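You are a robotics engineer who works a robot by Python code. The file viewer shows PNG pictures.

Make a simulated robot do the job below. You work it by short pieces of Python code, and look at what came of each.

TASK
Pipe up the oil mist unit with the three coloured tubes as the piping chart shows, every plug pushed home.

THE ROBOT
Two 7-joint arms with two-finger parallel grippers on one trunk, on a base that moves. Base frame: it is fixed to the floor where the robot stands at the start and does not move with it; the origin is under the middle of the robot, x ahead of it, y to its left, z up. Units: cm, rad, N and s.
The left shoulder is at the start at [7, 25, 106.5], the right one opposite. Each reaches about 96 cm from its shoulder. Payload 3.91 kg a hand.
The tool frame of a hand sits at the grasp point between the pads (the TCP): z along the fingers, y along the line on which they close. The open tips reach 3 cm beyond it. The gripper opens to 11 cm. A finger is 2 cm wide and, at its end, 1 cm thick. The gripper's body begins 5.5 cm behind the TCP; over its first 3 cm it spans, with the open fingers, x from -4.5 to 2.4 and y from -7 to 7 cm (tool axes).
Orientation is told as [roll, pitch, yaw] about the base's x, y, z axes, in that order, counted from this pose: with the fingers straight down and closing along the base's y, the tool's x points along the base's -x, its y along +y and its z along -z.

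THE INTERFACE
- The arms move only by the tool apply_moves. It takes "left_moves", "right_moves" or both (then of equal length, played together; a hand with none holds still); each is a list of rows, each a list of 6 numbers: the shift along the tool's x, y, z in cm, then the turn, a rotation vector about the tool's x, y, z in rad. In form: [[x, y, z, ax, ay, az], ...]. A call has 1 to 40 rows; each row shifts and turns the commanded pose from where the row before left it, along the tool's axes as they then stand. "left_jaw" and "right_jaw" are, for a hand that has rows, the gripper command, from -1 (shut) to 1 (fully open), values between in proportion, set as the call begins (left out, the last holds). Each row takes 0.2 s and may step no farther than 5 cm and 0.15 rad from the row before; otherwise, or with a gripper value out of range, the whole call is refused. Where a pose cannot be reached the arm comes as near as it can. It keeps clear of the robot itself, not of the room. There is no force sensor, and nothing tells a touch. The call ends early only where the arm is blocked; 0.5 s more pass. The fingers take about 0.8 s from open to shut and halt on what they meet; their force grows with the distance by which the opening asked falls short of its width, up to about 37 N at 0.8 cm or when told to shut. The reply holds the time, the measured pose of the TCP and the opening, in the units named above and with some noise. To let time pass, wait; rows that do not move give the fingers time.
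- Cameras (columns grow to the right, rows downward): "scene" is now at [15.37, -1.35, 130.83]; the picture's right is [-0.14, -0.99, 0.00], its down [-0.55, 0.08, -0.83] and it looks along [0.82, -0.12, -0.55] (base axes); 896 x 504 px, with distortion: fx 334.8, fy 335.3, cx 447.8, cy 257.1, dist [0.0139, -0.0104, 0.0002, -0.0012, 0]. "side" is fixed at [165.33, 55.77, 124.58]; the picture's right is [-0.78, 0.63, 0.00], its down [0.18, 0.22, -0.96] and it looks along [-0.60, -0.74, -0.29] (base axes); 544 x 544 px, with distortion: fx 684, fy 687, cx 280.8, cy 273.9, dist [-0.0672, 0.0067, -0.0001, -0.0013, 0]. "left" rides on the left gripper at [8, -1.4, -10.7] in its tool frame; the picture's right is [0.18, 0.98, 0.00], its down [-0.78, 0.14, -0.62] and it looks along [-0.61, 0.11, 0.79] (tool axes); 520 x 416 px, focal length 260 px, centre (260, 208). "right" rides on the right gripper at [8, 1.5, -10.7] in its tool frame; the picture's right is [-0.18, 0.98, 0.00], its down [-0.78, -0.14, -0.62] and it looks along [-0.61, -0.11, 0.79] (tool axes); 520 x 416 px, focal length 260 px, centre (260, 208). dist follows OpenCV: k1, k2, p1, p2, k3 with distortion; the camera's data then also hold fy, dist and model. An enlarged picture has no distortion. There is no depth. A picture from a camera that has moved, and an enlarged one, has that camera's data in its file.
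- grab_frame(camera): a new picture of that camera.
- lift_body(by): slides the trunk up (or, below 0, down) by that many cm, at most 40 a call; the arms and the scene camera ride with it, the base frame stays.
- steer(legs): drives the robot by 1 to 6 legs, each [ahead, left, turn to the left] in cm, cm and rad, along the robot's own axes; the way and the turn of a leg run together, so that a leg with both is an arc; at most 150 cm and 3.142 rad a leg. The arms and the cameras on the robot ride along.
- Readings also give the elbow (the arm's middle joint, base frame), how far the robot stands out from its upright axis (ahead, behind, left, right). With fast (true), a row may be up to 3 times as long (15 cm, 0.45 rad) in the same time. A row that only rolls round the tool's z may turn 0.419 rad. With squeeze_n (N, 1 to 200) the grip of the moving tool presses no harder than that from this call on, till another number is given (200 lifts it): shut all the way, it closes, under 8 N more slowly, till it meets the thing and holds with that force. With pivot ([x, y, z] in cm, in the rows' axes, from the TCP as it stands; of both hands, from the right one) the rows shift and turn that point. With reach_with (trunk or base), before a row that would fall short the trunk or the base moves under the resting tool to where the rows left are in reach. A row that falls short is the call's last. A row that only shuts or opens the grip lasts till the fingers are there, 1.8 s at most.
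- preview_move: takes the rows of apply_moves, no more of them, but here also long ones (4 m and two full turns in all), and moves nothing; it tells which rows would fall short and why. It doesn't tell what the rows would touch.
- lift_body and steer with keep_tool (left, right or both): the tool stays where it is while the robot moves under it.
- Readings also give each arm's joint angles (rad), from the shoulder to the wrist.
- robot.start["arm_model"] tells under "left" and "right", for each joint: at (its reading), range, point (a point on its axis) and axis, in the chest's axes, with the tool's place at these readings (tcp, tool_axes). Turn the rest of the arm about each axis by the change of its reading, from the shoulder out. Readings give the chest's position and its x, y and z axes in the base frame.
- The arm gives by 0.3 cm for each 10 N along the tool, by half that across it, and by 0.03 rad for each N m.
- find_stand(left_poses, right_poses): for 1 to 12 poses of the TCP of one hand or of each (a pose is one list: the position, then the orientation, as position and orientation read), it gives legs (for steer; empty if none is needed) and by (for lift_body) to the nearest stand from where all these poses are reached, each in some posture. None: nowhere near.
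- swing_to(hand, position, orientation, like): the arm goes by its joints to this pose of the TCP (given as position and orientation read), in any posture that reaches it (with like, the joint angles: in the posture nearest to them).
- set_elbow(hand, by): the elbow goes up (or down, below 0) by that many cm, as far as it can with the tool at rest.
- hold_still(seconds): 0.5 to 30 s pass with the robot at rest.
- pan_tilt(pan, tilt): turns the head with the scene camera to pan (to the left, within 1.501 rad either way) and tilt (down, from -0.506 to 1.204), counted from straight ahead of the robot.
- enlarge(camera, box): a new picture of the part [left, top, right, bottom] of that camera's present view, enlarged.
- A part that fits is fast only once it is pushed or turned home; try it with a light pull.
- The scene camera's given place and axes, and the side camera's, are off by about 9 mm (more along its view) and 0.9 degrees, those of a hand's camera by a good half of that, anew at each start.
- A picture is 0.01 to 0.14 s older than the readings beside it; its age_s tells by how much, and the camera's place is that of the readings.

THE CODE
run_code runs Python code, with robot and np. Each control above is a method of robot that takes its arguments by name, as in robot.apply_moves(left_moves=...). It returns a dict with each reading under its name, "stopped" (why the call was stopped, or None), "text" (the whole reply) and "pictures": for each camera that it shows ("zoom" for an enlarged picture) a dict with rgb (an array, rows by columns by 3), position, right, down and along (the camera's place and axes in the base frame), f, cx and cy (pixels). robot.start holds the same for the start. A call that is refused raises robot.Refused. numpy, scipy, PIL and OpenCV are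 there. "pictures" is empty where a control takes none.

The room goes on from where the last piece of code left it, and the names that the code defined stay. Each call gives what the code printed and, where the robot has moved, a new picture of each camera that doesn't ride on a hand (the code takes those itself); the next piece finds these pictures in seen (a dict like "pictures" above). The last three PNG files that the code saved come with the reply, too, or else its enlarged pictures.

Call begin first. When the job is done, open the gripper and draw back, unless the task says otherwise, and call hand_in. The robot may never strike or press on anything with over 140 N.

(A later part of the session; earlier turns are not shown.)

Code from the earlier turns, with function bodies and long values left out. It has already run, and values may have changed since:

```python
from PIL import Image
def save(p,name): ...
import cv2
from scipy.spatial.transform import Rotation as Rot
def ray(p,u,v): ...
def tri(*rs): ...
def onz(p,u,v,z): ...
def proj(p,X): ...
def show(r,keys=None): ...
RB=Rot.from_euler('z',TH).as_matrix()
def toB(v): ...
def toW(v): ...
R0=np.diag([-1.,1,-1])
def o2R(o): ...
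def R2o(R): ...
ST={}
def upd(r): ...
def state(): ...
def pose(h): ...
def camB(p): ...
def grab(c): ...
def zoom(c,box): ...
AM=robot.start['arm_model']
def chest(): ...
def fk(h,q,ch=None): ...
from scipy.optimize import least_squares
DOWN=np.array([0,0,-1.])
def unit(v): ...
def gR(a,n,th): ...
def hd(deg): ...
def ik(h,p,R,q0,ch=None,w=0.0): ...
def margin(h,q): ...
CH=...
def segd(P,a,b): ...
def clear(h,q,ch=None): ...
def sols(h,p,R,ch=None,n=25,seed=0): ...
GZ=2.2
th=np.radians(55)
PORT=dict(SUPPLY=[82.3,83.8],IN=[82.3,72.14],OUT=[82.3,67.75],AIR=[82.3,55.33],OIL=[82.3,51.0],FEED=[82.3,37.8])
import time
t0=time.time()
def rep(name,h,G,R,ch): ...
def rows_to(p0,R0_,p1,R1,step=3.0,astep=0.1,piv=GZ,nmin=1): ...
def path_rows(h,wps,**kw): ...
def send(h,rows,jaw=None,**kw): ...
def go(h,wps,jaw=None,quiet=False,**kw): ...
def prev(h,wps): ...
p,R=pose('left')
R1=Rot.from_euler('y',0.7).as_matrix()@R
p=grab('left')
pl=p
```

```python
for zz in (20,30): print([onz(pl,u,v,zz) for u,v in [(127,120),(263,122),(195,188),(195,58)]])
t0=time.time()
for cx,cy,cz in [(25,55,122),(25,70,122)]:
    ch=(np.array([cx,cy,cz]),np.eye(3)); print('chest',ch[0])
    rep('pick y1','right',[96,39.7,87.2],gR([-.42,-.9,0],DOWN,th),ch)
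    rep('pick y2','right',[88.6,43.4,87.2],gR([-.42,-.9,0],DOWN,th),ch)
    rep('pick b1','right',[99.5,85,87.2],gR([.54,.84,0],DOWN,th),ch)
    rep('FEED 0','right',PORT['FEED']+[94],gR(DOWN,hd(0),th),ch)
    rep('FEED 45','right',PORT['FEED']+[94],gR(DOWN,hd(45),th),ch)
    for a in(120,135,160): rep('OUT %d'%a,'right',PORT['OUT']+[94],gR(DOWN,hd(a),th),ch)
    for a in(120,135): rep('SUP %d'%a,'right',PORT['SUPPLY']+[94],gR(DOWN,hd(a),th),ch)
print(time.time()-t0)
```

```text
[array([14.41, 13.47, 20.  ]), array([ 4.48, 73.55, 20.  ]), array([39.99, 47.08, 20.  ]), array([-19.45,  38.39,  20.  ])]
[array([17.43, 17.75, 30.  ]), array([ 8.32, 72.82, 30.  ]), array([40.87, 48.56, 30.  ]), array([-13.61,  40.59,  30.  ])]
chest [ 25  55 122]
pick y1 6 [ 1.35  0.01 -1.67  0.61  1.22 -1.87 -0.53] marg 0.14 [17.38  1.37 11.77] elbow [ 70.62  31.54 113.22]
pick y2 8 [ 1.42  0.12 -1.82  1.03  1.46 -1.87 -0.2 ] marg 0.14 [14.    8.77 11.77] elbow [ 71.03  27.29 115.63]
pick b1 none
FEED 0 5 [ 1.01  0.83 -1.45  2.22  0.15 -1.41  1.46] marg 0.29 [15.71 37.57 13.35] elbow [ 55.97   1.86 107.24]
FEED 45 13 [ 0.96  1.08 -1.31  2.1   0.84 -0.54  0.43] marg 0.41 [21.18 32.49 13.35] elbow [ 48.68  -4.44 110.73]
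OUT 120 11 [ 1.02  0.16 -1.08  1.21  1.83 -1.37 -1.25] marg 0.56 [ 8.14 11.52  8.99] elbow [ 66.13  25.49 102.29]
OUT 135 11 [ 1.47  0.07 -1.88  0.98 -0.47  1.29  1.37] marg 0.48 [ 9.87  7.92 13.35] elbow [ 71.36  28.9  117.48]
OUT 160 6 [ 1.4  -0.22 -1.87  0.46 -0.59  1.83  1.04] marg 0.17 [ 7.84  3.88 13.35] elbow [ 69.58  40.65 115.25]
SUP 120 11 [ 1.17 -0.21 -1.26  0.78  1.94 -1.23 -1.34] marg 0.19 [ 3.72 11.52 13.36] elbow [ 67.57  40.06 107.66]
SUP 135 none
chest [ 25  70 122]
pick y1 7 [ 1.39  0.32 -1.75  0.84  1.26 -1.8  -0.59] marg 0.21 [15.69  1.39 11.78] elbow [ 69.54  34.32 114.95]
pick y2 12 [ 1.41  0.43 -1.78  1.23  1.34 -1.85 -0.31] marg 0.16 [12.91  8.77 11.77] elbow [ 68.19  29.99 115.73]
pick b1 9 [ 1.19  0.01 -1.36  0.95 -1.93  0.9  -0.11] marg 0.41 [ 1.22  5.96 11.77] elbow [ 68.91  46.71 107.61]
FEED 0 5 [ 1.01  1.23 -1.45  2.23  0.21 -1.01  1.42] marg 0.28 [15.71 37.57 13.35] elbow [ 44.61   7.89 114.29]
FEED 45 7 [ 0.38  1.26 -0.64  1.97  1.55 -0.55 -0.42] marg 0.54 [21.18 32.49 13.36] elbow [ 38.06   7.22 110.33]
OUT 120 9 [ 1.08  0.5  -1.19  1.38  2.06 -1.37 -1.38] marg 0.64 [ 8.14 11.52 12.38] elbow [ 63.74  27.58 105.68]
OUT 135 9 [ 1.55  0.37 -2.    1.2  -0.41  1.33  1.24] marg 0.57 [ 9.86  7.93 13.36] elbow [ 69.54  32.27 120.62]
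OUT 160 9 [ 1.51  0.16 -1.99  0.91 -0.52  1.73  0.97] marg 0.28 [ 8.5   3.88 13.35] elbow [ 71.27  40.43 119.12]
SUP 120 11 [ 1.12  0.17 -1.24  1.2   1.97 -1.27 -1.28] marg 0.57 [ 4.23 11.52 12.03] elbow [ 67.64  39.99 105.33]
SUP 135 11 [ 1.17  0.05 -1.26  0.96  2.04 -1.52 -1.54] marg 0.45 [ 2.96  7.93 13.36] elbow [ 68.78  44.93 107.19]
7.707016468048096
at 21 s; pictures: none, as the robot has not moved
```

```python
Rd=R0.copy()
Rl=Rot.from_euler('y',-0.5).as_matrix()@Rd
prev('left',[([48,84,134],Rl)])
go('left',[([48,84,134],Rl)])
r=upd(robot.steer(legs=[[13.5,13.5,0.003]])); show(r,['robot','stands','stopped']); print(chest(),pose('left')[0],pose('right')[0])
robot.pan_tilt(pan=-0.15,tilt=0.85)
```

```text
9 every row is in reach
left at [ 47.76  83.88 133.82] err [-0.24 -0.12 -0.18] rot err [-0.25 -0.   -0.11] w 11.02 q [ 2.13  1.59 -1.39  2.4   1.75 -1.73  0.83] elb [ 18.94 109.44 132.38]
stopped None
robot x, y, heading [55.96, 28.15, -0.713]
stands out [51.8, 29.0, 72.5, 57.2]
(array([ 24.22,  57.93, 131.43]), array([[ 1.,  0.,  0.],
       [-0.,  1.,  0.],
       [-0., -0.,  1.]])) [ 61.27  97.48 133.8 ] [ 71.01  40.84 131.62]
at 28 s; pictures: scene, side
```

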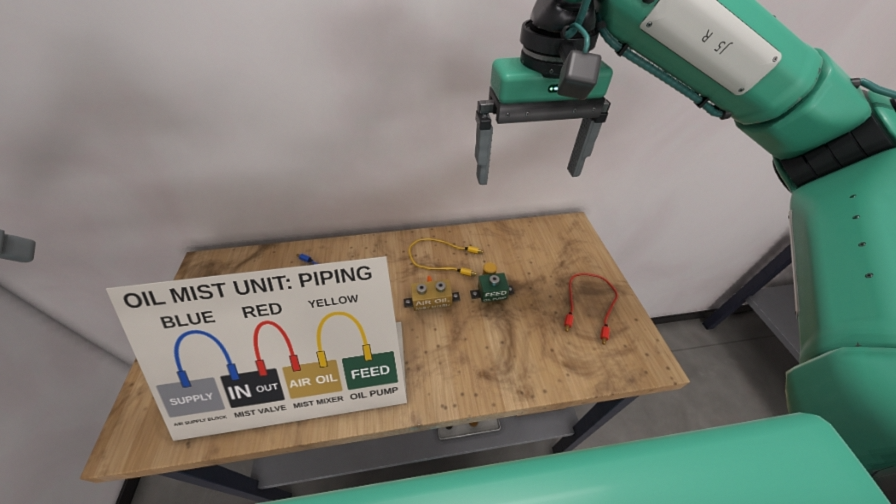

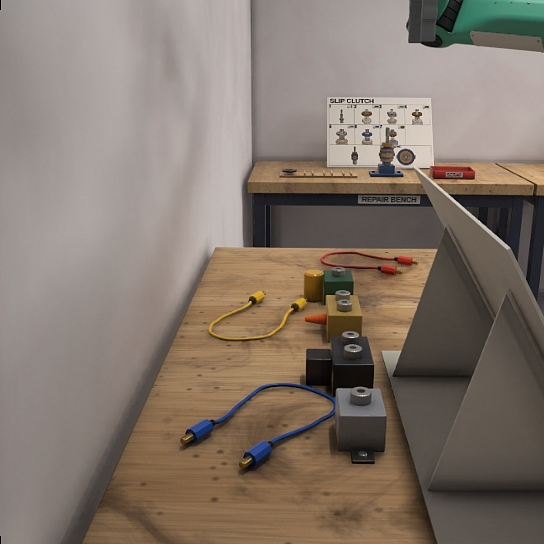

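```python
upd(robot.lift_body(by=-7))
def Rz(d): return Rot.from_euler('z',d,degrees=True).as_matrix()
def Ry(d): return Rot.from_euler('y',d,degrees=True).as_matrix()
def Rx(d): return Rot.from_euler('x',d,degrees=True).as_matrix()
go('right',[([82,42,106],R0)])
p=grab('right');save(p,'a.png')
for k in('FEED','OIL','AIR'): print(k,proj(p,PORT[k]+[91.7]))
```

```text
right at [ 82.03  42.03 106.12] err [0.03 0.03 0.12] rot err [-0.11  0.   -0.15] w 11.01 q [ 1.57  0.67 -1.55  1.78 -1.57  1.59 -2.02] elb [ 63.66   9.67 124.33]
FEED [218.99 123.53]
OIL [356.55  98.17]
AIR [405.41  89.16]
at 32 s; pictures: scene, side, a.png
```

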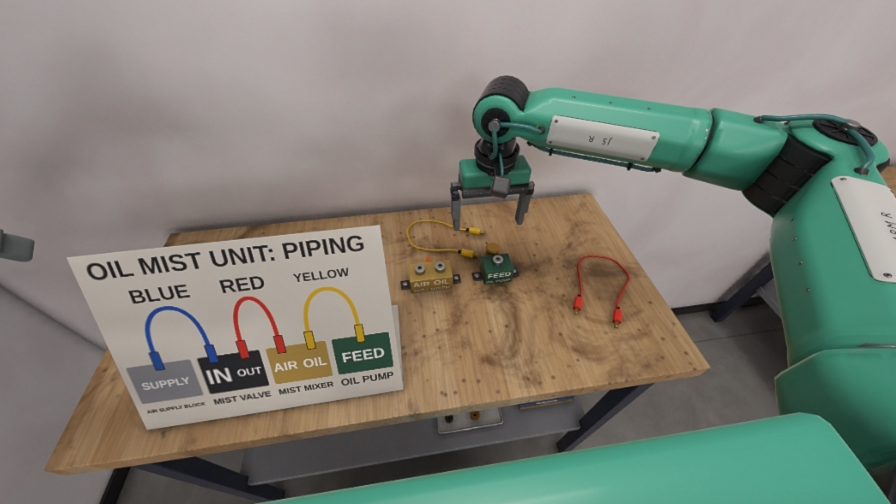

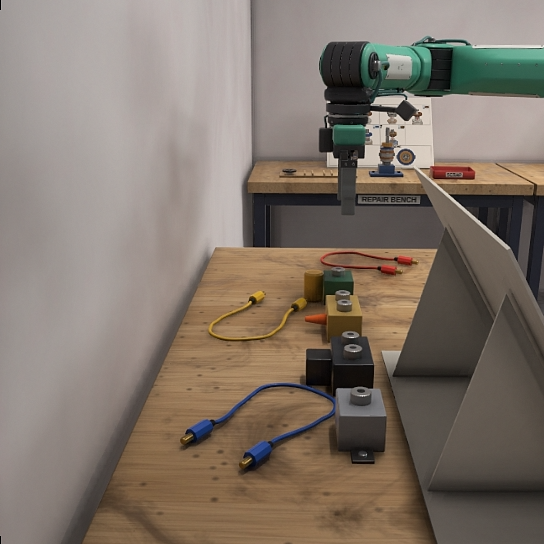

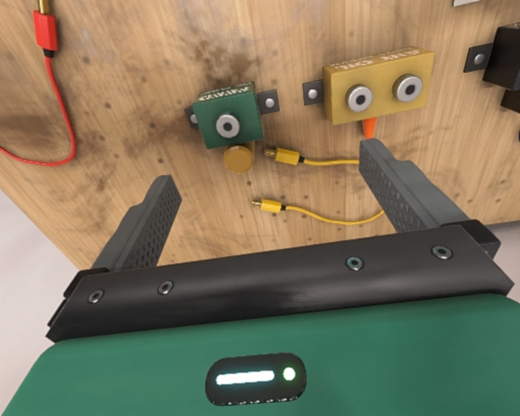

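```python
from PIL import ImageDraw
def zoomat(c,base,X,half):
    u,v=proj(base,X); H,W=base['rgb'].shape[:2]; hw=half; hh=half*H/W
    u=np.clip(u,hw,W-hw); v=np.clip(v,hh,H-hh)
    return zoom(c,[u-hw,v-hh,u+hw,v+hh])
def hole(p,X,rad=1.3):
    uv=proj(p,X); d=np.linalg.norm(np.array(X)-p['position']); s=p['f']/d
    g=cv2.GaussianBlur(p['rgb'].astype(np.float32).max(2),(0,0),1.0)
    best=None
    for thr in (70,90,110):
        n,lab,stt,cen=cv2.connectedComponentsWithStats((g<thr).astype(np.uint8))
        for i in range(1,n):
            A=stt[i,4]
            if not(0.12*s*s<A<0.9*s*s): continue
            if np.linalg.norm(cen[i]-uv)>rad*s: continue
            m=(lab==i).astype(np.uint8); k=max(3,int(0.35*s))|1
            ring=(cv2.dilate(m,np.ones((k,k),np.uint8))>0)&(cv2.dilate(m,np.ones((3,3),np.uint8))==0)
            c=p['rgb'][ring].astype(float); sc=np.percentile(c.min(1),15)-g[m>0].mean()
            if sc>30 and (best is None or sc>best[0]): best=(sc,cen[i]+0.5,A/s/s)
    return best
def montage(ims,name,cols=3,size=None):
    ims=[Image.fromarray(i) if isinstance(i,np.ndarray) else i for i in ims]
    if size: ims=[i.resize((size,int(size*i.height/i.width))) for i in ims]
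    w=max(i.width for i in ims);h=max(i.height for i in ims);rows=(len(ims)+cols-1)//cols
    M=Image.new('RGB',(w*min(cols,len(ims)),h*rows))
    for k,i in enumerate(ims): M.paste(i,((k%cols)*w,(k//cols)*h))
    M.save(name)
def mark(p,uvs,col=(255,0,255),r=4):
    im=Image.fromarray(p['rgb']) if isinstance(p,dict) else p; d=ImageDraw.Draw(im)
    for u,v in uvs: d.line([u-r,v,u+r,v],fill=col); d.line([u,v-r,u,v+r],fill=col)
    return im
OBS=[];tiles=[]
def observe(h,names):
    state(); P,R=pose(h); b=grab(h)
    for k in names:
        X=list(PORT[k][:2])+[91.7]; u,v=proj(b,X)
        if not(15<u<505 and 15<v<245): continue
        z=zoomat(h,b,X,45); r=hole(z,X)
        tiles.append(mark(z,[r[1]] if r else [],r=12))
        if r: OBS.append((h,k,P,R,z,r[1]))
    return b
for P,R in [([82,42,106],R0),([80,48,100],Ry(-25)@R0),([79,42,99],Rz(30)@Ry(-45)@R0),([84,46,101],Rz(-40)@Ry(15)@R0),([85,50,103],Rz(-70)@Ry(20)@R0),([84,44,100],Rz(70)@Ry(-20)@R0)]:
    rows,_,_=path_rows('right',[(P,R)],step=4.5,astep=0.14)
    t=robot.preview_move(right_moves=rows)['text']
    if 'every row' not in t: print(t); continue
    go('right',[(P,R)]); observe('right',['FEED','OIL','AIR','OUT'])
montage(tiles,'a.png',cols=6,size=200);print(len(OBS),len(tiles))
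```

```text
right at [ 81.92  41.97 105.88] err [-0.08 -0.03 -0.12] rot err [-0.11  0.   -0.15] w 11.01 q [ 1.57  0.67 -1.55  1.78 -1.57  1.59 -2.03] elb [ 63.43   9.69 124.45]
right at [ 79.74  47.81 100.04] err [-0.26 -0.19  0.04] rot err [0.1  0.02 0.07] w 11.01 q [ 1.48  0.61 -1.67  2.04 -2.14  1.42 -1.65] elb [ 64.67  11.32 121.1 ]
right at [79.18 41.92 98.93] err [ 0.18 -0.08 -0.07] rot err [-0.34 -0.3   0.29] w 11.01 q [ 1.41  0.96 -1.75  2.2  -2.52  0.87 -2.08] elb [ 55.     1.3  119.82]
right at [ 84.2   46.22 101.  ] err [0.2  0.22 0.  ] rot err [ 0.21 -0.01 -0.24] w 11.01 q [ 1.49  0.56 -1.57  1.55 -1.38  1.49 -1.46] elb [ 65.72  13.33 121.  ]
right at [ 84.79  49.95 103.19] err [-0.21 -0.05  0.19] rot err [-0.   -0.    0.18] w 11.01 q [ 1.49  0.56 -1.53  1.58 -1.36  1.35 -0.93] elb [ 65.84  13.26 121.72]
right hand would fall short: row 17, 18 (row 17: joint 7 at its end (1 is at the shoulder); short by 0.4 cm and 0.14 rad; another posture of the arm reaches the last pose; with reach_with the robot looks for a place from which the rows are in reach)
11 15
at 44 s; pictures: scene, side, a.png
```

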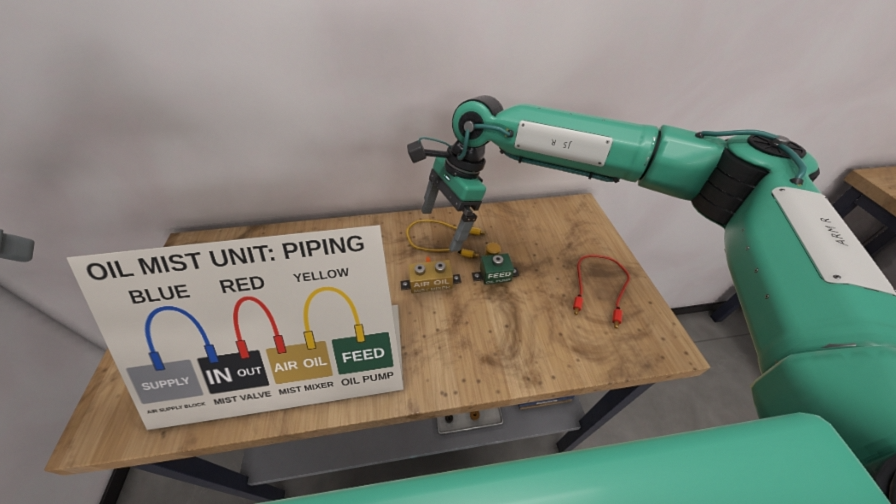

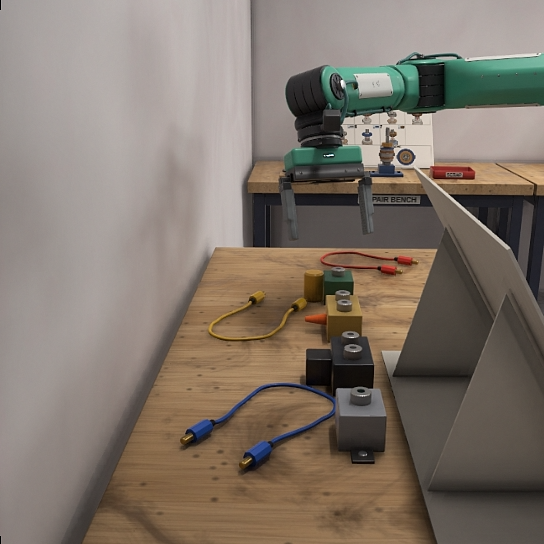

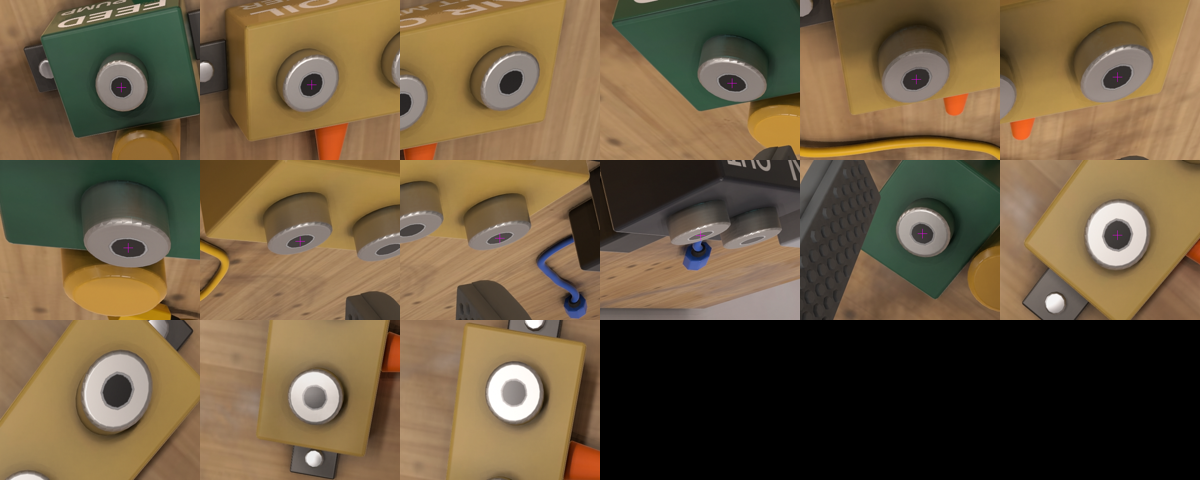

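```python
L=[]
for i in range(5):
    state(); P,R=pose('right'); b=grab('right'); L.append(np.r_[P,np.degrees(Rot.from_matrix(R@R0).as_rotvec()),b['position'],R.T@(b['position']-P)])
np.set_printoptions(precision=3); print(np.array(L)); np.set_printoptions(precision=2)
def hole(p,X,rad=1.3):
    uv=proj(p,X); d=np.linalg.norm(np.array(X)-p['position']); s=p['f']/d
    g=cv2.GaussianBlur(p['rgb'].astype(np.float32).max(2),(0,0),1.0)
    best=None
    for thr in (70,90,110,140,180,210):
        n,lab,stt,cen=cv2.connectedComponentsWithStats((g<thr).astype(np.uint8))
        for i in range(1,n):
            A=stt[i,4]
            if not(0.12*s*s<A<1.5*s*s): continue
            if np.linalg.norm(cen[i]-uv)>rad*s: continue
            m=(lab==i).astype(np.uint8); k=max(3,int(0.35*s))|1
            ring=(cv2.dilate(m,np.ones((k,k),np.uint8))>0)&(cv2.dilate(m,np.ones((3,3),np.uint8))==0)
            c=p['rgb'][ring].astype(float); sc=np.percentile(c.min(1),15)-g[m>0].mean()
            if sc>30 and (best is None or sc>best[0]): best=(sc,cen[i]+0.5,A/s/s)
    return best
tiles=[]
observe('right',['FEED','OIL','AIR','OUT'])
for P,R in [([86,50,100],Rz(-110)@Ry(10)@R0),([88,56,104],Rz(-130)@Ry(-10)@R0),([86,47,98],Rz(-90)@Ry(25)@R0)]:
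    rows,_,_=path_rows('right',[(P,R)],step=4.5,astep=0.14)
    t=robot.preview_move(right_moves=rows)['text']
    if 'every row' not in t: print(t); continue
    go('right',[(P,R)]); observe('right',['FEED','OIL','AIR','OUT'])
montage(tiles,'a.png',cols=6,size=200);print(len(OBS),len(tiles))
def corr(p,c):
    Rc=np.column_stack([p['right'],p['down'],p['along']]); q=dict(p)
    q['position']=p['position']+Rc@c[:3]; Rn=Rc@Rot.from_rotvec(c[3:6]).as_matrix()
    q['right'],q['down'],q['along']=Rn.T; return q
names=['FEED','OIL','AIR']
def res(x):
    out=[]
    for h,k,P,R,z,uv in OBS:
        if k not in names: continue
        X=x[6+3*names.index(k):][:3]; q=corr(z,x[:6]); out+=list((proj(q,X)-uv)/z['f']*np.linalg.norm(X-q['position'])/0.04)
    return np.r_[out,x[:3]/0.5,x[3:6]/0.01]
s=least_squares(res,np.r_[np.zeros(6),np.array([PORT[k]+[91.7] for k in names]).ravel()],loss='soft_l1')
print(s.x[:3],np.degrees(s.x[3:6]),s.x[6:].reshape(-1,3)); print(res(s.x)[:-6].reshape(-1,2).T*0.04)
print(np.sqrt(np.diag(np.linalg.inv(s.jac.T@s.jac))))
```

```text
[[ 84.798  49.958 103.16   12.073  17.597 -69.096  84.985  54.071 115.99    7.966   1.558 -10.755]
 [ 84.798  49.958 103.16   12.073  17.597 -69.096  84.985  54.071 115.99    7.966   1.558 -10.755]
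 [ 84.798  49.958 103.16   12.073  17.597 -69.096  84.985  54.071 115.99    7.966   1.558 -10.755]
 [ 84.798  49.958 103.16   12.073  17.597 -69.096  84.985  54.071 115.99    7.966   1.558 -10.755]
 [ 84.798  49.958 103.16   12.073  17.597 -69.096  84.985  54.071 115.99    7.966   1.558 -10.755]]
right at [86.1  49.96 99.81] err [ 0.1  -0.04 -0.19] rot err [ 0.02 -0.37 -0.22] w 11.01 q [ 1.54  0.52 -1.67  1.63 -1.59  1.28 -0.11] elb [ 66.37  14.52 122.87]
right at [ 87.88  56.   103.92] err [-0.12  0.   -0.08] rot err [-0.01  0.38 -0.2 ] w 11.01 q [ 1.64  0.19 -1.71  1.28 -1.43  1.64  0.2 ] elb [ 70.27  26.62 126.46]
right at [86.2  46.96 98.14] err [ 0.2  -0.04  0.14] rot err [-0.02 -0.31 -0.08] w 11.01 q [ 1.39  0.66 -1.54  1.62 -1.46  1.14 -0.67] elb [ 62.98   9.55 118.59]
20 10
[-0.08  0.29  0.23] [ 0.41 -0.3   0.18] [[82.88 38.47 91.73]
 [82.71 51.15 91.75]
 [82.64 55.52 91.73]]
[[ 0.03 -0.05 -0.07 -0.18 -0.18  0.03  0.08  0.15  0.04  0.02 -0.01 -0.01 -0.02 -0.01  0.   -0.    0.    0.05]
 [-0.03 -0.02  0.05  0.11  0.09 -0.06 -0.01 -0.02  0.03  0.08 -0.12 -0.09 -0.03 -0.02  0.01  0.    0.01  0.03]]
[0.12 0.12 0.17 0.01 0.   0.01 0.06 0.08 0.07 0.05 0.04 0.06 0.07 0.07 0.05]
at 54 s; pictures: scene, side, a.png
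```

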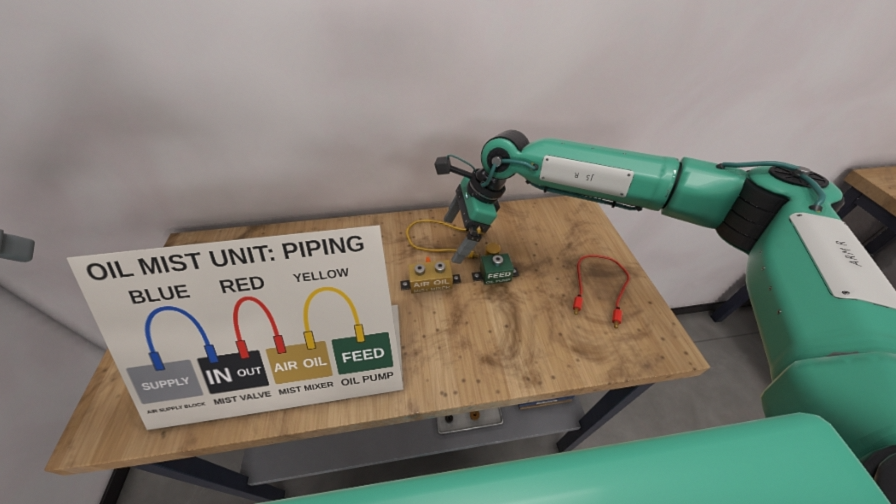

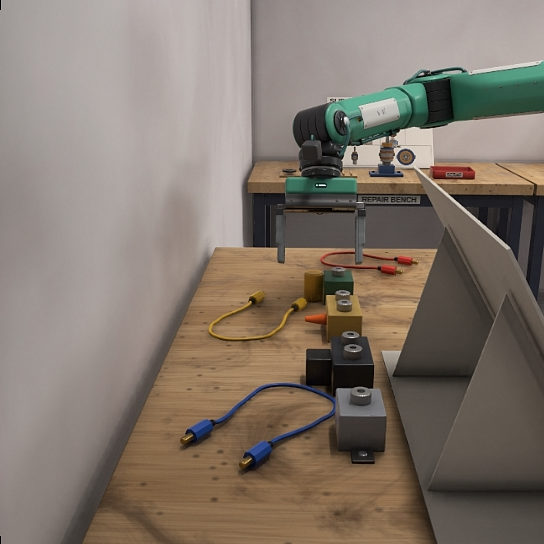

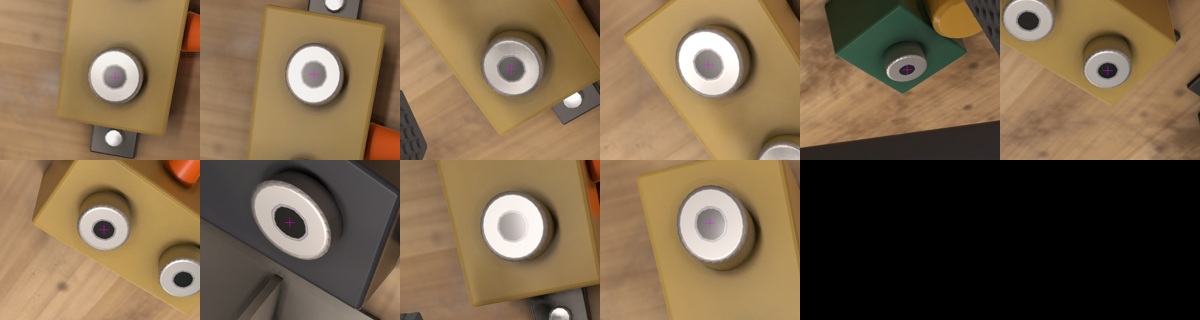

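```python
CAL={'right':s.x[:6].copy(),'left':np.zeros(6),'side':np.zeros(6),'scene':np.zeros(6)}
PORT['FEED']=[82.85,38.4];PORT['OIL']=[82.71,51.15];PORT['AIR']=[82.64,55.52]
def grabc(c): return corr(grab(c),CAL[c])
def zoomc(c,base,X,half): return corr(zoomat(c,base,X,half),CAL[c])
CMD={};ERR={'left':[],'right':[]}
def sync(h): CMD[h]=pose(h); ERR[h]=[]
def path_rows(h,wps,**kw):
    p,R=CMD[h]; rows=[]
    for p1,R1 in wps:
        p1=np.array(p1,float); R1=R if R1 is None else R1
        rows+=rows_to(p,R,p1,R1,**kw); p,R=p1,R1
    return rows,p,R
def go(h,wps,jaw=None,quiet=False,check=True,extra={},**kw):
    rows,p,R=path_rows(h,wps,**kw)
    if check:
        rr,_,_=path_rows(h,wps,step=4.5,astep=0.14)
        t=robot.preview_move(**{h+'_moves':rr[:40]})['text']
        if 'every row' not in t: print('PREVIEW',t); raise RuntimeError('unreachable')
    r=send(h,rows,jaw,**extra)
    pm,Rm=pose(h); CMD[h]=(p,R); e=np.r_[pm-p,Rot.from_matrix(Rm@R.T).as_rotvec()]; ERR[h].append(e)
    if not quiet: print(h,'at',pm,'err',e[:3],'rot',np.degrees(e[3:]),'w',ST[h+'_width'],'q',np.array(ST[h+'_joint angles']),'elb',toB(ST[h+'_elbow']))
    if r['stopped']: sync(h); raise RuntimeError('stopped')
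    return r
def jawv(w): return w/11*2-1
sync('right');sync('left')
a=unit([-.42,-.9,0]); Rg=gR(a,DOWN,th); G=np.array([88.9,43.8,87.15])
go('right',[(G+[0,0,12]-GZ*Rg[:,2],Rg)],jaw=jawv(5))
bA=grabc('right'); zA=zoomc('right',bA,G,50); save(bA,'a.png'); save(zA,'b.png')
```

```text
PREVIEW right hand would fall short: row 18, 19, 20 (row 18: joint 6, 7 at its end (1 is at the shoulder); short by 0.2 cm and 0.14 rad; another posture of the arm reaches the last pose; with reach_with the robot looks for a place from which the rows are in reach)
Traceback (most recent call last):
  File "code15", line 28, in <module>
    go('right',[(G+[0,0,12]-GZ*Rg[:,2],Rg)],jaw=jawv(5))
    ~~^^^^^^^^^^^^^^^^^^^^^^^^^^^^^^^^^^^^^^^^^^^^^^^^^^
  File "code15", line 19, in go
    if 'every row' not in t: print('PREVIEW',t); raise RuntimeError('unreachable')
                                                 ^^^^^^^^^^^^^^^^^^^^^^^^^^^^^^^^^
RuntimeError: unreachable
at 54 s; pictures: scene, side
```

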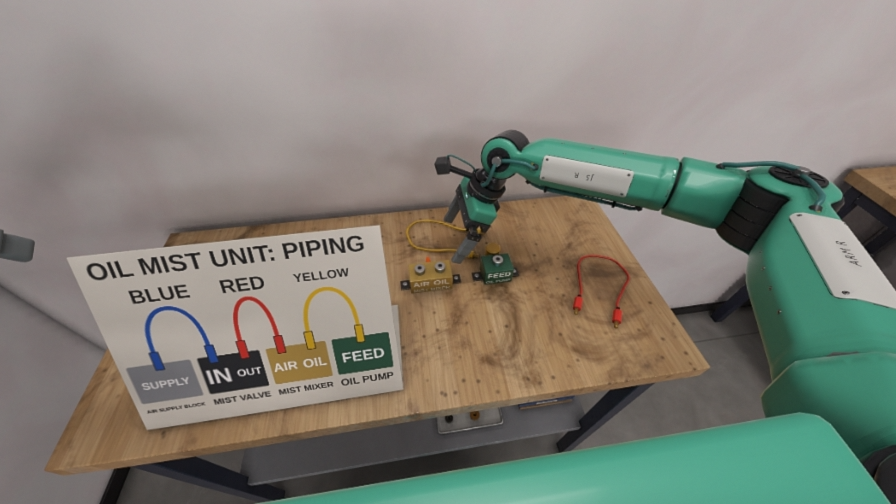

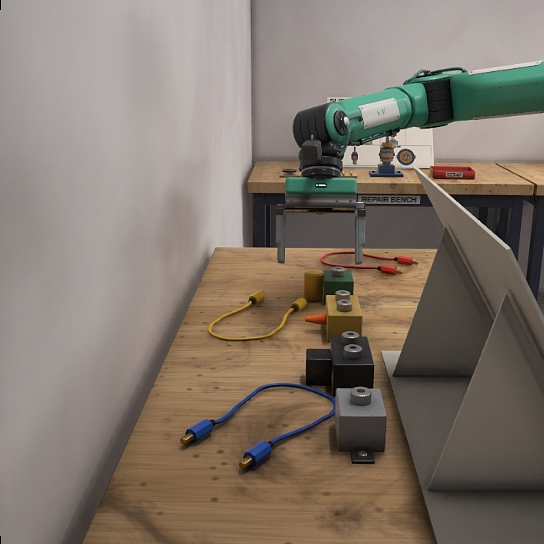

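```python
def Q(h): return np.array(ST[h+'_joint angles'])
def swing(h,p,R,like,do=True):
    q,e=ik(h,np.array(p,float),R,np.array(like,float)); q0=Q(h)
    tr=[fk(h,q0+(q-q0)*s)[0] for s in np.linspace(0,1,15)]
    cl=np.array([clear(h,q0+(q-q0)*s) for s in np.linspace(0,1,15)])
    print('target q',q,'e %.2f'%e,'tcp min',np.min(tr,0),'max',np.max(tr,0),'clear',cl.min(0))
    if do:
        assert e<0.5 and cl.min()>3
        r=upd(robot.swing_to(hand=h,position=[float(x) for x in toW(p)],orientation=[float(x) for x in R2o(RB@R)],like=[float(x) for x in q]))
        print(r['stopped'],pose(h)[0],Q(h)); CMD[h]=(np.array(p,float),R); ERR[h]=[]
go('right',[([86,45,106],None),([74,32,116],R0)],jaw=jawv(5))
q=Q('right').copy(); q[4]+=np.pi;q[5]*=-1;q[6]+=np.pi
swing('right',[74,32,116],Rz(30)@R0,q)
```

```text
right at [ 74.06  31.91 115.83] err [ 0.06 -0.09 -0.17] rot [-0.    0.29  0.25] w 4.96 q [ 1.7   0.97 -1.43  2.02 -1.39  1.76 -2.07] elb [ 54.63   0.71 127.94]
target q [ 1.68  0.96 -1.41  2.02  1.74 -1.77  0.55] e 0.01 tcp min [ 70.87  31.76 116.  ] max [ 90.08  50.8  138.75] clear [21.62 21.25 34.07]
None [ 74.    32.02 116.03] [ 1.73  0.97 -1.47  2.03  1.75 -1.73  0.55]
at 64 s; pictures: scene, side
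```

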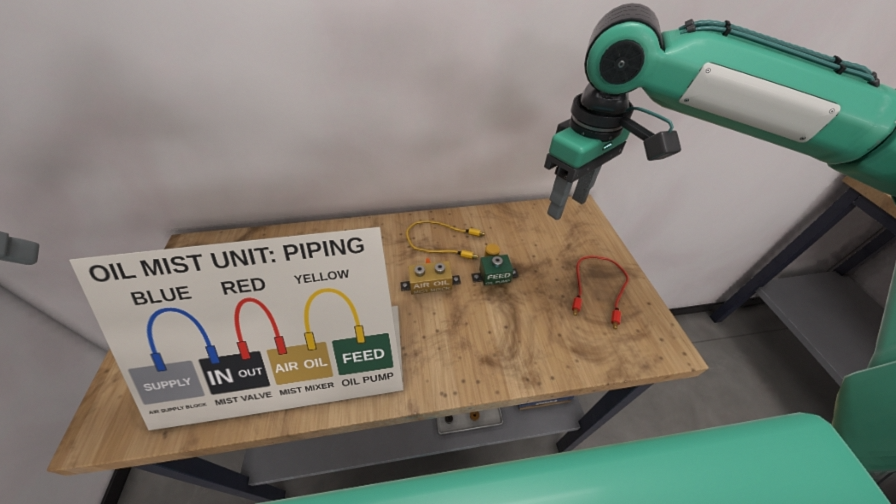

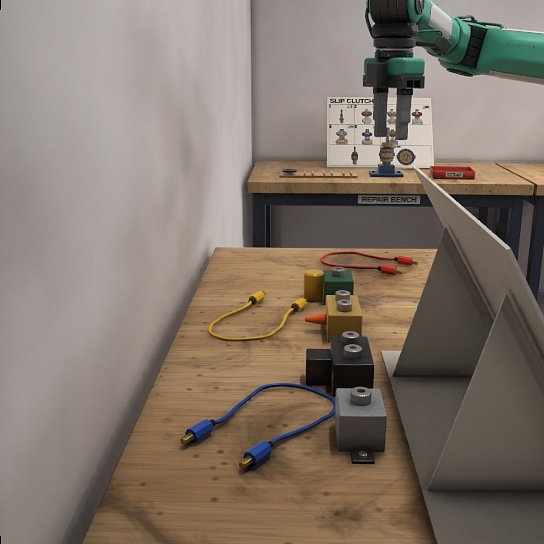

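```python
Rv=gR(a,DOWN,np.radians(75))
go('right',[(G+[0,0,10]-GZ*Rv[:,2],Rv)])
bV=grabc('right'); zV=zoomc('right',bV,G,50)
go('right',[(G+[0,0,6]-GZ*Rg[:,2],Rg)])
bA=grabc('right'); zA=zoomc('right',bA,G,50); save(bA,'a.png'); save(zA,'b.png'); save(zV,'c.png')
```

```text
right at [88.95 44.44 99.33] err [-0.19  0.13  0.05] rot [-0.23  0.35 -0.33] w 4.96 q [ 1.52  0.38 -1.68  1.36  1.52 -1.7  -0.15] elb [ 68.57  19.55 122.88]
right at [89.44 44.72 95.06] err [ 0.01 -0.22  0.11] rot [ 0.01 -0.11  0.02] w 4.96 q [ 1.53  0.16 -1.91  1.09  1.56 -1.84 -0.22] elb [ 70.21  27.99 122.46]
at 68 s; pictures: scene, side, a.png, b.png, c.png
```

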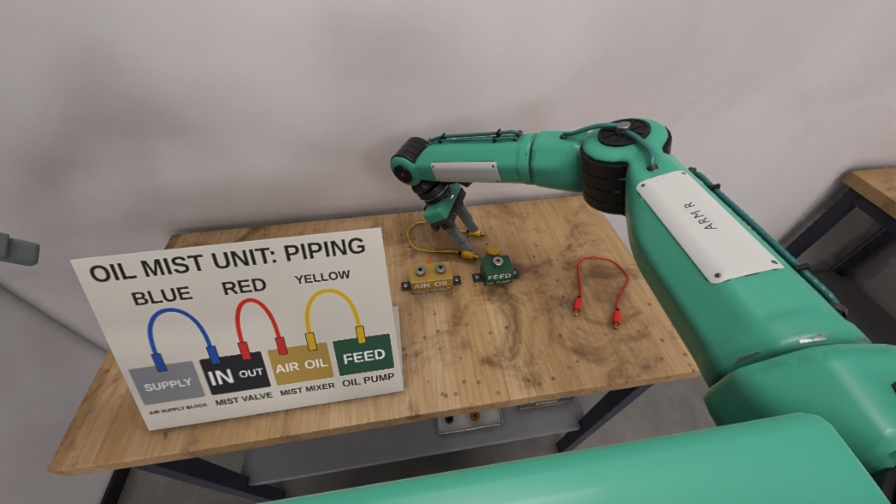

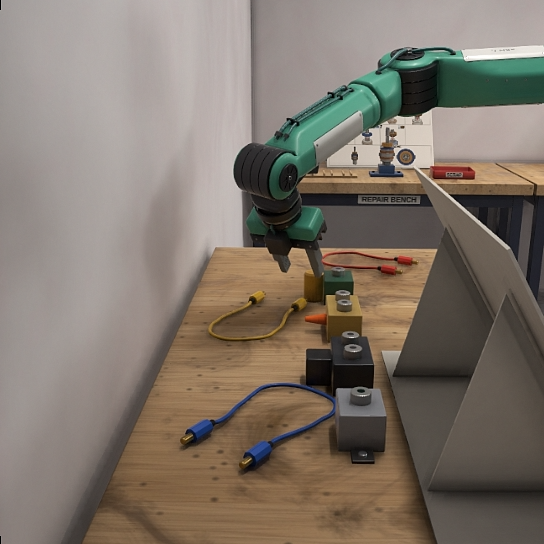

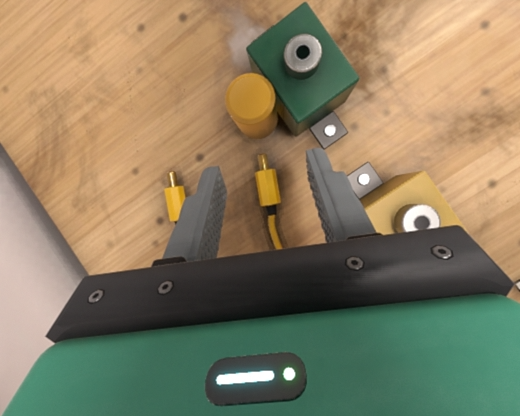

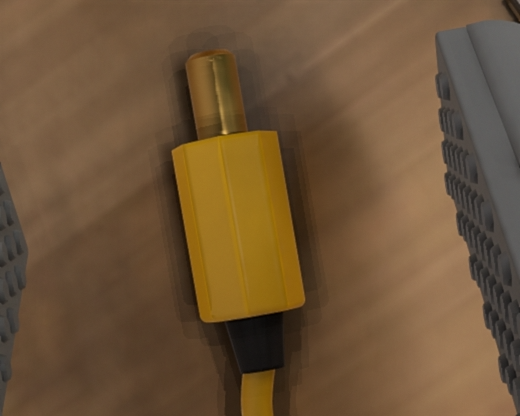

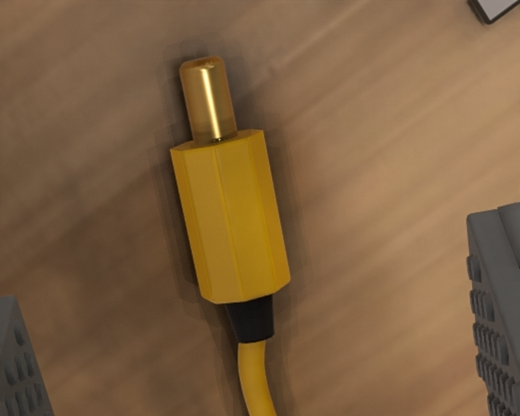

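```python
ZP=87.15
for z,c in [(zA,[(172,150),(277,131),(305,303),(200,320),(210,52),(258,371),(186,75),(238,68)]),(zV,[(170,151),(263,130),(291,280),(200,296),(202,60),(252,341),(180,80),(227,72)])]:
    X=np.array([onz(z,*u,ZP) for u in c]); f=(X[0]+X[1])/2;b=(X[2]+X[3])/2
    print('ctr',(f+b)/2,'dir',unit(X[4]-b),unit(f-b),'len',np.linalg.norm(f-b),'wid',np.linalg.norm(X[0]-X[1]),np.linalg.norm(X[2]-X[3]),'tip',np.linalg.norm(X[4]-f),'tipw',np.linalg.norm(X[6]-X[7]),'cone',np.linalg.norm(X[5]-b))
# table height from feature matches between hand views
def match(p,q):
    sift=cv2.SIFT_create(contrastThreshold=0.01); m=np.zeros(p['rgb'].shape[:2],np.uint8); m[:150]=255
    k1,d1=sift.detectAndCompute(cv2.cvtColor(p['rgb'],cv2.COLOR_RGB2GRAY),m);k2,d2=sift.detectAndCompute(cv2.cvtColor(q['rgb'],cv2.COLOR_RGB2GRAY),m)
    out=[]
    for m1,m2 in cv2.BFMatcher().knnMatch(d1,d2,k=2):
        if m1.distance<0.75*m2.distance:
            X,e=tri(ray(p,*(np.array(k1[m1.queryIdx].pt)+.5)),ray(q,*(np.array(k2[m1.trainIdx].pt)+.5)))
            if e[0]<0.1: out.append(X)
    return np.array(out)
print(np.sort(match(bA,bV)[:,2]))
# finger tips in the hand picture
P,R=pose('right')
for y in(-2.48,2.48):
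    print([proj(bA,P+R@np.array([x,y,3])) for x in(1,-1)])
zs=zoom('side',[235,215,345,325]);save(zs,'a.png')
zf=corr(zoom('right',[190,120,350,248]),CAL['right'])
mark(zf,[proj(zf,P+R@np.array([x,y,3])) for x in(1,-1) for y in(-2.48,2.48)]).save('b.png')
```

```text
ctr [89.35 43.81 87.15] dir [-0.41 -0.91  0.  ] [-0.41 -0.91  0.  ] len 2.716026725137187 wid 1.6747931429075453 1.676866032891362 tip 1.3966304612092542 tipw 0.8229649478185947 cone 0.9421825719076186
ctr [89.41 43.65 87.15] dir [-0.42 -0.91  0.  ] [-0.41 -0.91  0.  ] len 2.678965405101182 wid 1.6855500601152484 1.7006174440178539 tip 1.3706302321281127 tipw 0.8288409872039176 cone 1.0062591809432946
[ 85.33  85.37  85.47  85.49  85.49  85.5   85.5   85.5   85.51  85.52  85.52  85.52  85.52  85.53  85.54  85.54  85.54  85.55  85.57  85.57  85.57
  85.58  85.58  85.58  85.58  85.59  85.59  85.59  85.59  85.59  85.6   85.61  85.61  85.62  85.62  85.62  85.63  85.63  85.64  85.64  85.64  85.64
  85.65  85.65  85.65  85.65  85.65  85.65  85.65  85.65  85.66  85.66  85.66  85.66  85.66  85.67  85.67  85.67  85.67  85.67  85.69  85.69  85.69
  85.7   85.7   85.7   85.7   85.7   85.71  85.71  85.71  85.72  85.72  85.72  85.72  85.72  85.72  85.72  85.73  85.73  85.74  85.74  85.74  85.75
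  85.75  85.75  85.75  85.76  85.77  85.77  85.77  85.77  85.79  85.79  85.81  85.81  85.82  85.83  85.83  85.84  85.84  85.87  85.87  85.87  85.88
  85.9   85.9   85.92  85.92  85.93  85.94  85.94  85.94  85.95  85.95  85.96  85.96  85.97  85.98  85.99  86.01  86.02  86.02  86.02  86.03  86.03
  86.04  86.04  86.04  86.05  86.05  86.05  86.05  86.05  86.06  86.06  86.07  86.07  86.07  86.07  86.08  86.08  86.08  86.09  86.09  86.09  86.1
  86.1   86.1   86.1   86.11  86.11  86.11  86.11  86.11  86.11  86.11  86.12  86.12  86.12  86.12  86.12  86.13  86.13  86.13  86.13  86.14  86.14
  86.14  86.14  86.15  86.15  86.16  86.17  86.17  86.18  86.18  86.2   86.2   86.21  86.21  86.22  86.22  86.22  86.22  86.22  86.23  86.23  86.24
  86.26  86.26  86.27  86.3  101.17 103.36]
[array([219.51, 162.35]), array([228.15, 190.06])]
[array([303.28, 148.12]), array([305.97, 177.86])]
at 68 s; pictures: a.png, b.png
```

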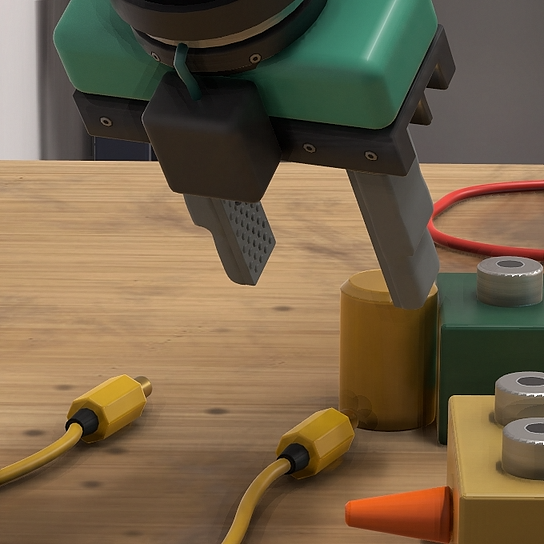

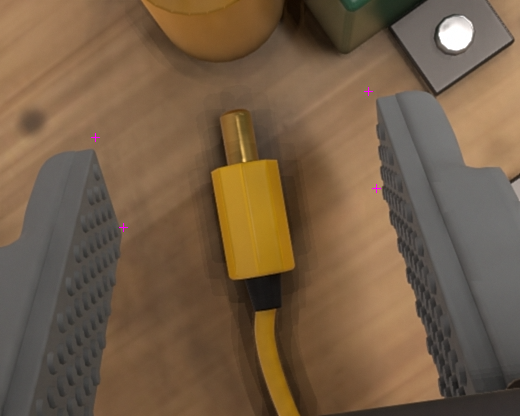

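```python
sb=grab('side'); SO=[];tiles=[]
P0=dict(SUPPLY=[82.3,83.8],IN=[82.3,72.14],OUT=[82.3,67.75],AIR=[82.3,55.33],OIL=[82.3,51.0],FEED=[82.3,37.8])
for k in P0:
    X=P0[k]+[91.7]; z=zoomat('side',sb,X,45); r=hole(z,X,rad=0.5); tiles.append(mark(z,[r[1]] if r else [],r=6).crop((172,172,372,372)))
    if r: SO.append((k,z,r[1])); print(k,r,onz(z,*r[1],91.73))
montage(tiles,'a.png',cols=6)
for k,uv in[('FEED',(510,264))]: print(proj(zs,PORT[k]+[91.73]),uv)
print(tri(ray(zs,316,441),ray(zA,238.5,226)))
```

```text
SUPPLY (np.float64(99.21398544311523), array([282.65, 275.69]), np.float64(0.2733424536712195)) [82.14 84.08 91.73]
IN (np.float64(65.46695709228516), array([276.61, 273.47]), np.float64(0.201814340130025)) [82.17 72.27 91.73]
OUT (np.float64(63.81029510498047), array([280.08, 271.3 ]), np.float64(0.18320804258774803)) [82.18 67.88 91.73]
AIR (np.float64(53.061317443847656), array([274.12, 270.04]), np.float64(0.16794377043325226)) [82.22 55.2  91.73]
OIL (np.float64(50.13391876220703), array([275.67, 267.21]), np.float64(0.14822057954143966)) [82.23 50.77 91.73]
[493.92 268.08] (510, 264)
(array([89.13, 43.82, 87.28]), array([0.21, 0.21]))
at 68 s; pictures: a.png
```

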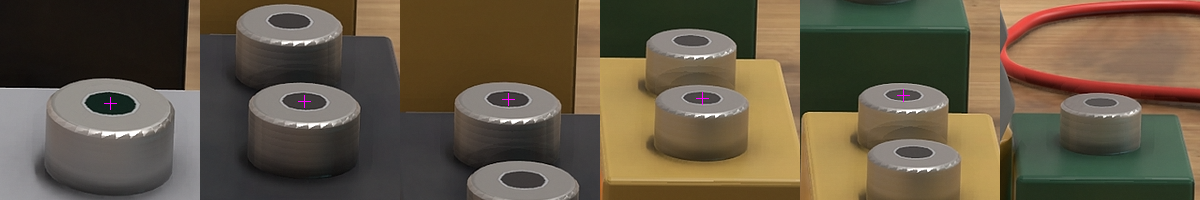

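```python
SIDE_OFF=np.array([0.47,0.38,0])
def sidec(p): q=dict(p); q['position']=p['position']+SIDE_OFF; return q
print(tri(ray(sidec(zs),316,441),ray(zA,238.5,226)))
def GT(th,drop=0.7):
    # tool point at the middle of the chord along which the plug axis crosses the pad
    s,c=np.sin(th),np.cos(th); corner=np.array([-1,0,3.]); n=np.array([-c,0,s])
    e1=corner+np.array([drop/c,0,0]) if drop/c<2 else np.array([1,0,3-(drop-2*c)/s]); e2=corner-np.array([0,0,drop/s]); return (e1+e2)/2
print(GT(th))
ctr=np.array([89.37,43.78,87.15]); a=unit([-.41,-.91,0]); Rg=gR(a,DOWN,th); gt=GT(th)
Pg=ctr-0.35*a-Rg@gt
go('right',[(Pg+[0,0,1.5],Rg)],jaw=jawv(3.8),step=1.5)
b=grabc('right'); z=zoomc('right',b,ctr,60); save(z,'a.png')
save(zoom('side',[255,250,345,340]),'b.png')
```

```text
(array([89.37, 43.81, 87.13]), array([0.02, 0.02]))
[-0.39  0.    2.57]
right at [90.02 45.14 91.18] err [ 0.03 -0.02  0.2 ] rot [-0.14  0.12 -0.38] w 3.75 q [ 1.46  0.12 -1.92  1.    1.52 -1.8  -0.26] elb [ 70.32  29.61 119.9 ]
at 69 s; pictures: scene, side, a.png, b.png
```

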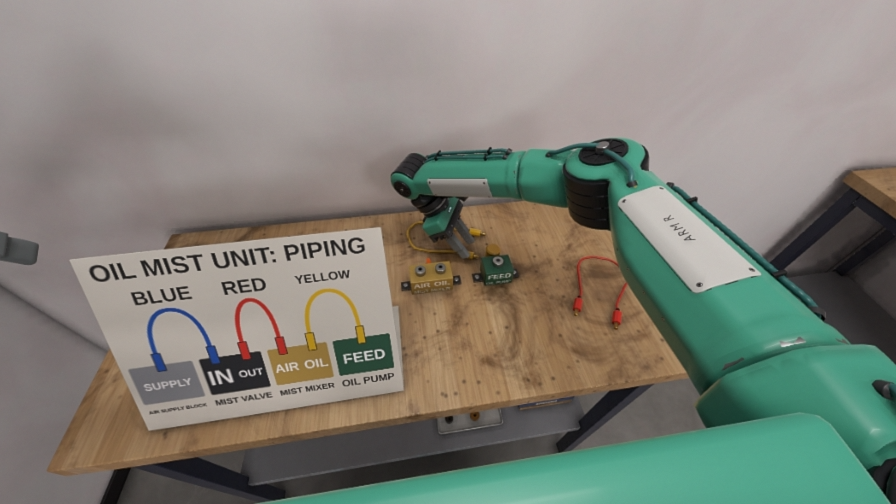

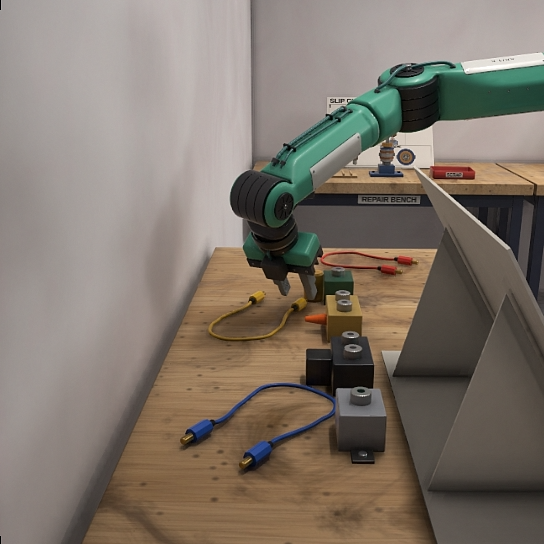

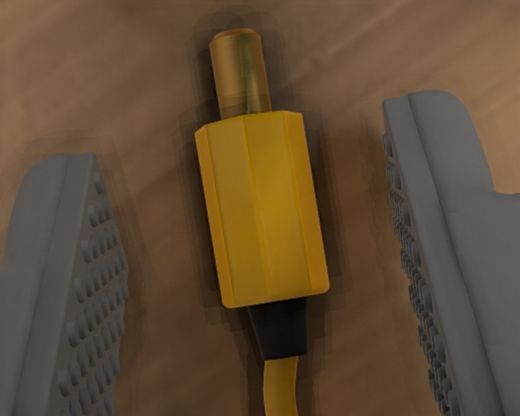

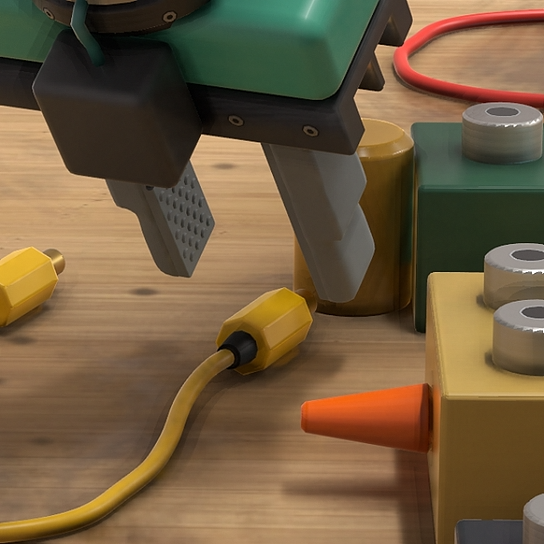

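```python
go('right',[(Pg+[0,0,0.0],Rg)],step=0.5)
b=grabc('right'); z=zoomc('right',b,ctr,60); save(z,'a.png')
zs=sidec(zoom('side',[255,250,345,340])); P,R=pose('right')
mark(zs,[proj(zs,P+R@np.array([x,y,3])) for x in(1,-1) for y in(-1.88,1.88)]).save('b.png')
```

```text
right at [90.11 45.07 89.41] err [ 0.12 -0.09 -0.07] rot [-0.06  0.03 -0.35] w 3.75 q [ 1.44  0.11 -1.92  0.98  1.5  -1.78 -0.26] elb [ 70.27  29.75 118.68]
at 70 s; pictures: scene, side, a.png, b.png
```

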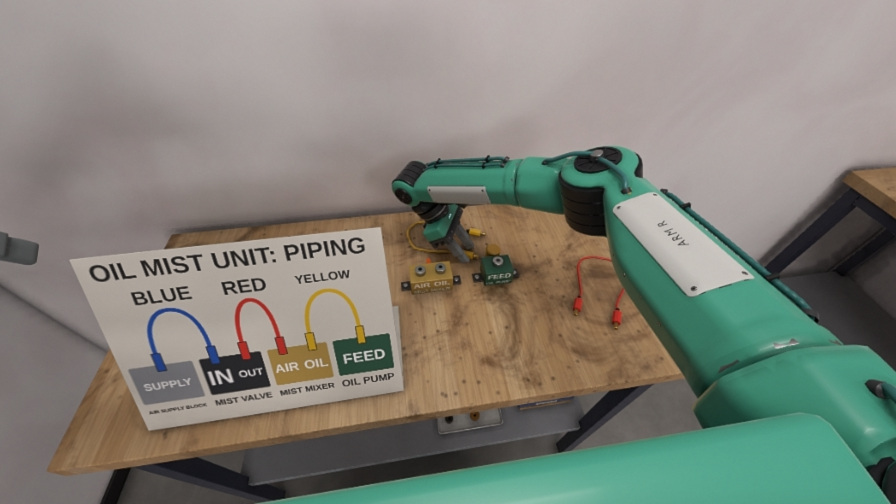

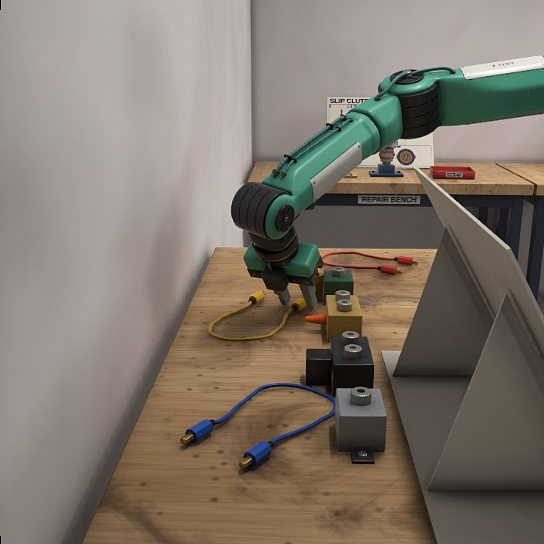

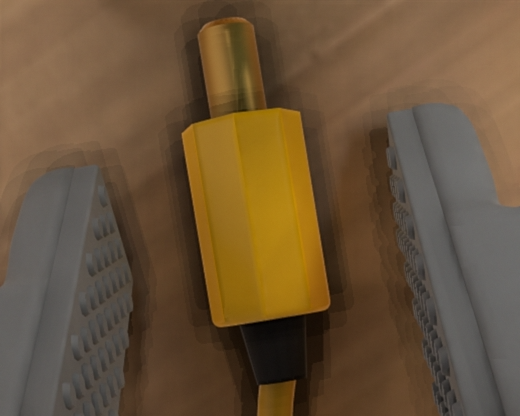

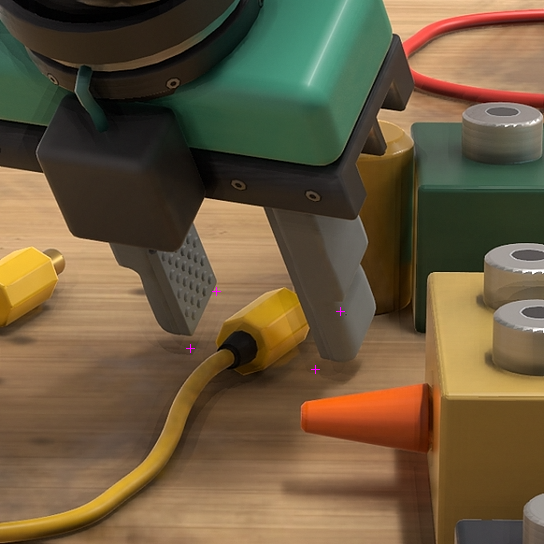

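```python
def grip(h,jaw,n=1,**kw):
    r=upd(robot.apply_moves(**{h+'_moves':[[0,0,0,0,0,0]]*n,h+'_jaw':float(jaw)},**kw)); print('width',ST[h+'_width'],r['stopped'],pose(h)[0]-CMD[h][0]); return r
go('right',[(Pg+[0,0,-0.18],Rg)],step=0.5)
grip('right',-1,squeeze_n=15)
grip('right',-1,n=2,squeeze_n=200)
b=grabc('right'); z1=zoomc('right',b,ctr,60)
s1=sidec(zoom('side',[255,250,345,340]))
go('right',[(Pg+[0,0,4],Rg)],step=1)
b=grabc('right'); z2=zoomc('right',b,ctr+[0,0,4.2],60)
s2=sidec(zoom('side',[255,230,345,320]))
montage([z1['rgb'],z2['rgb']],'a.png');montage([s1['rgb'],s2['rgb']],'b.png')
```

```text
right at [90.05 45.02 89.43] err [ 0.06 -0.13  0.13] rot [-0.06  0.03 -0.35] w 3.75 q [ 1.44  0.12 -1.92  0.98  1.5  -1.78 -0.26] elb [ 70.33  29.69 118.95]
width 1.58 None [ 0.05 -0.07  0.15]
width 1.53 None [-0.01  0.03 -0.  ]
right at [89.98 45.12 93.51] err [-0.01 -0.03  0.03] rot [-0.18  0.03  0.03] w 1.53 q [ 1.49  0.14 -1.89  1.04  1.51 -1.84 -0.25] elb [ 70.3   28.76 120.82]
at 74 s; pictures: scene, side, a.png, b.png
```

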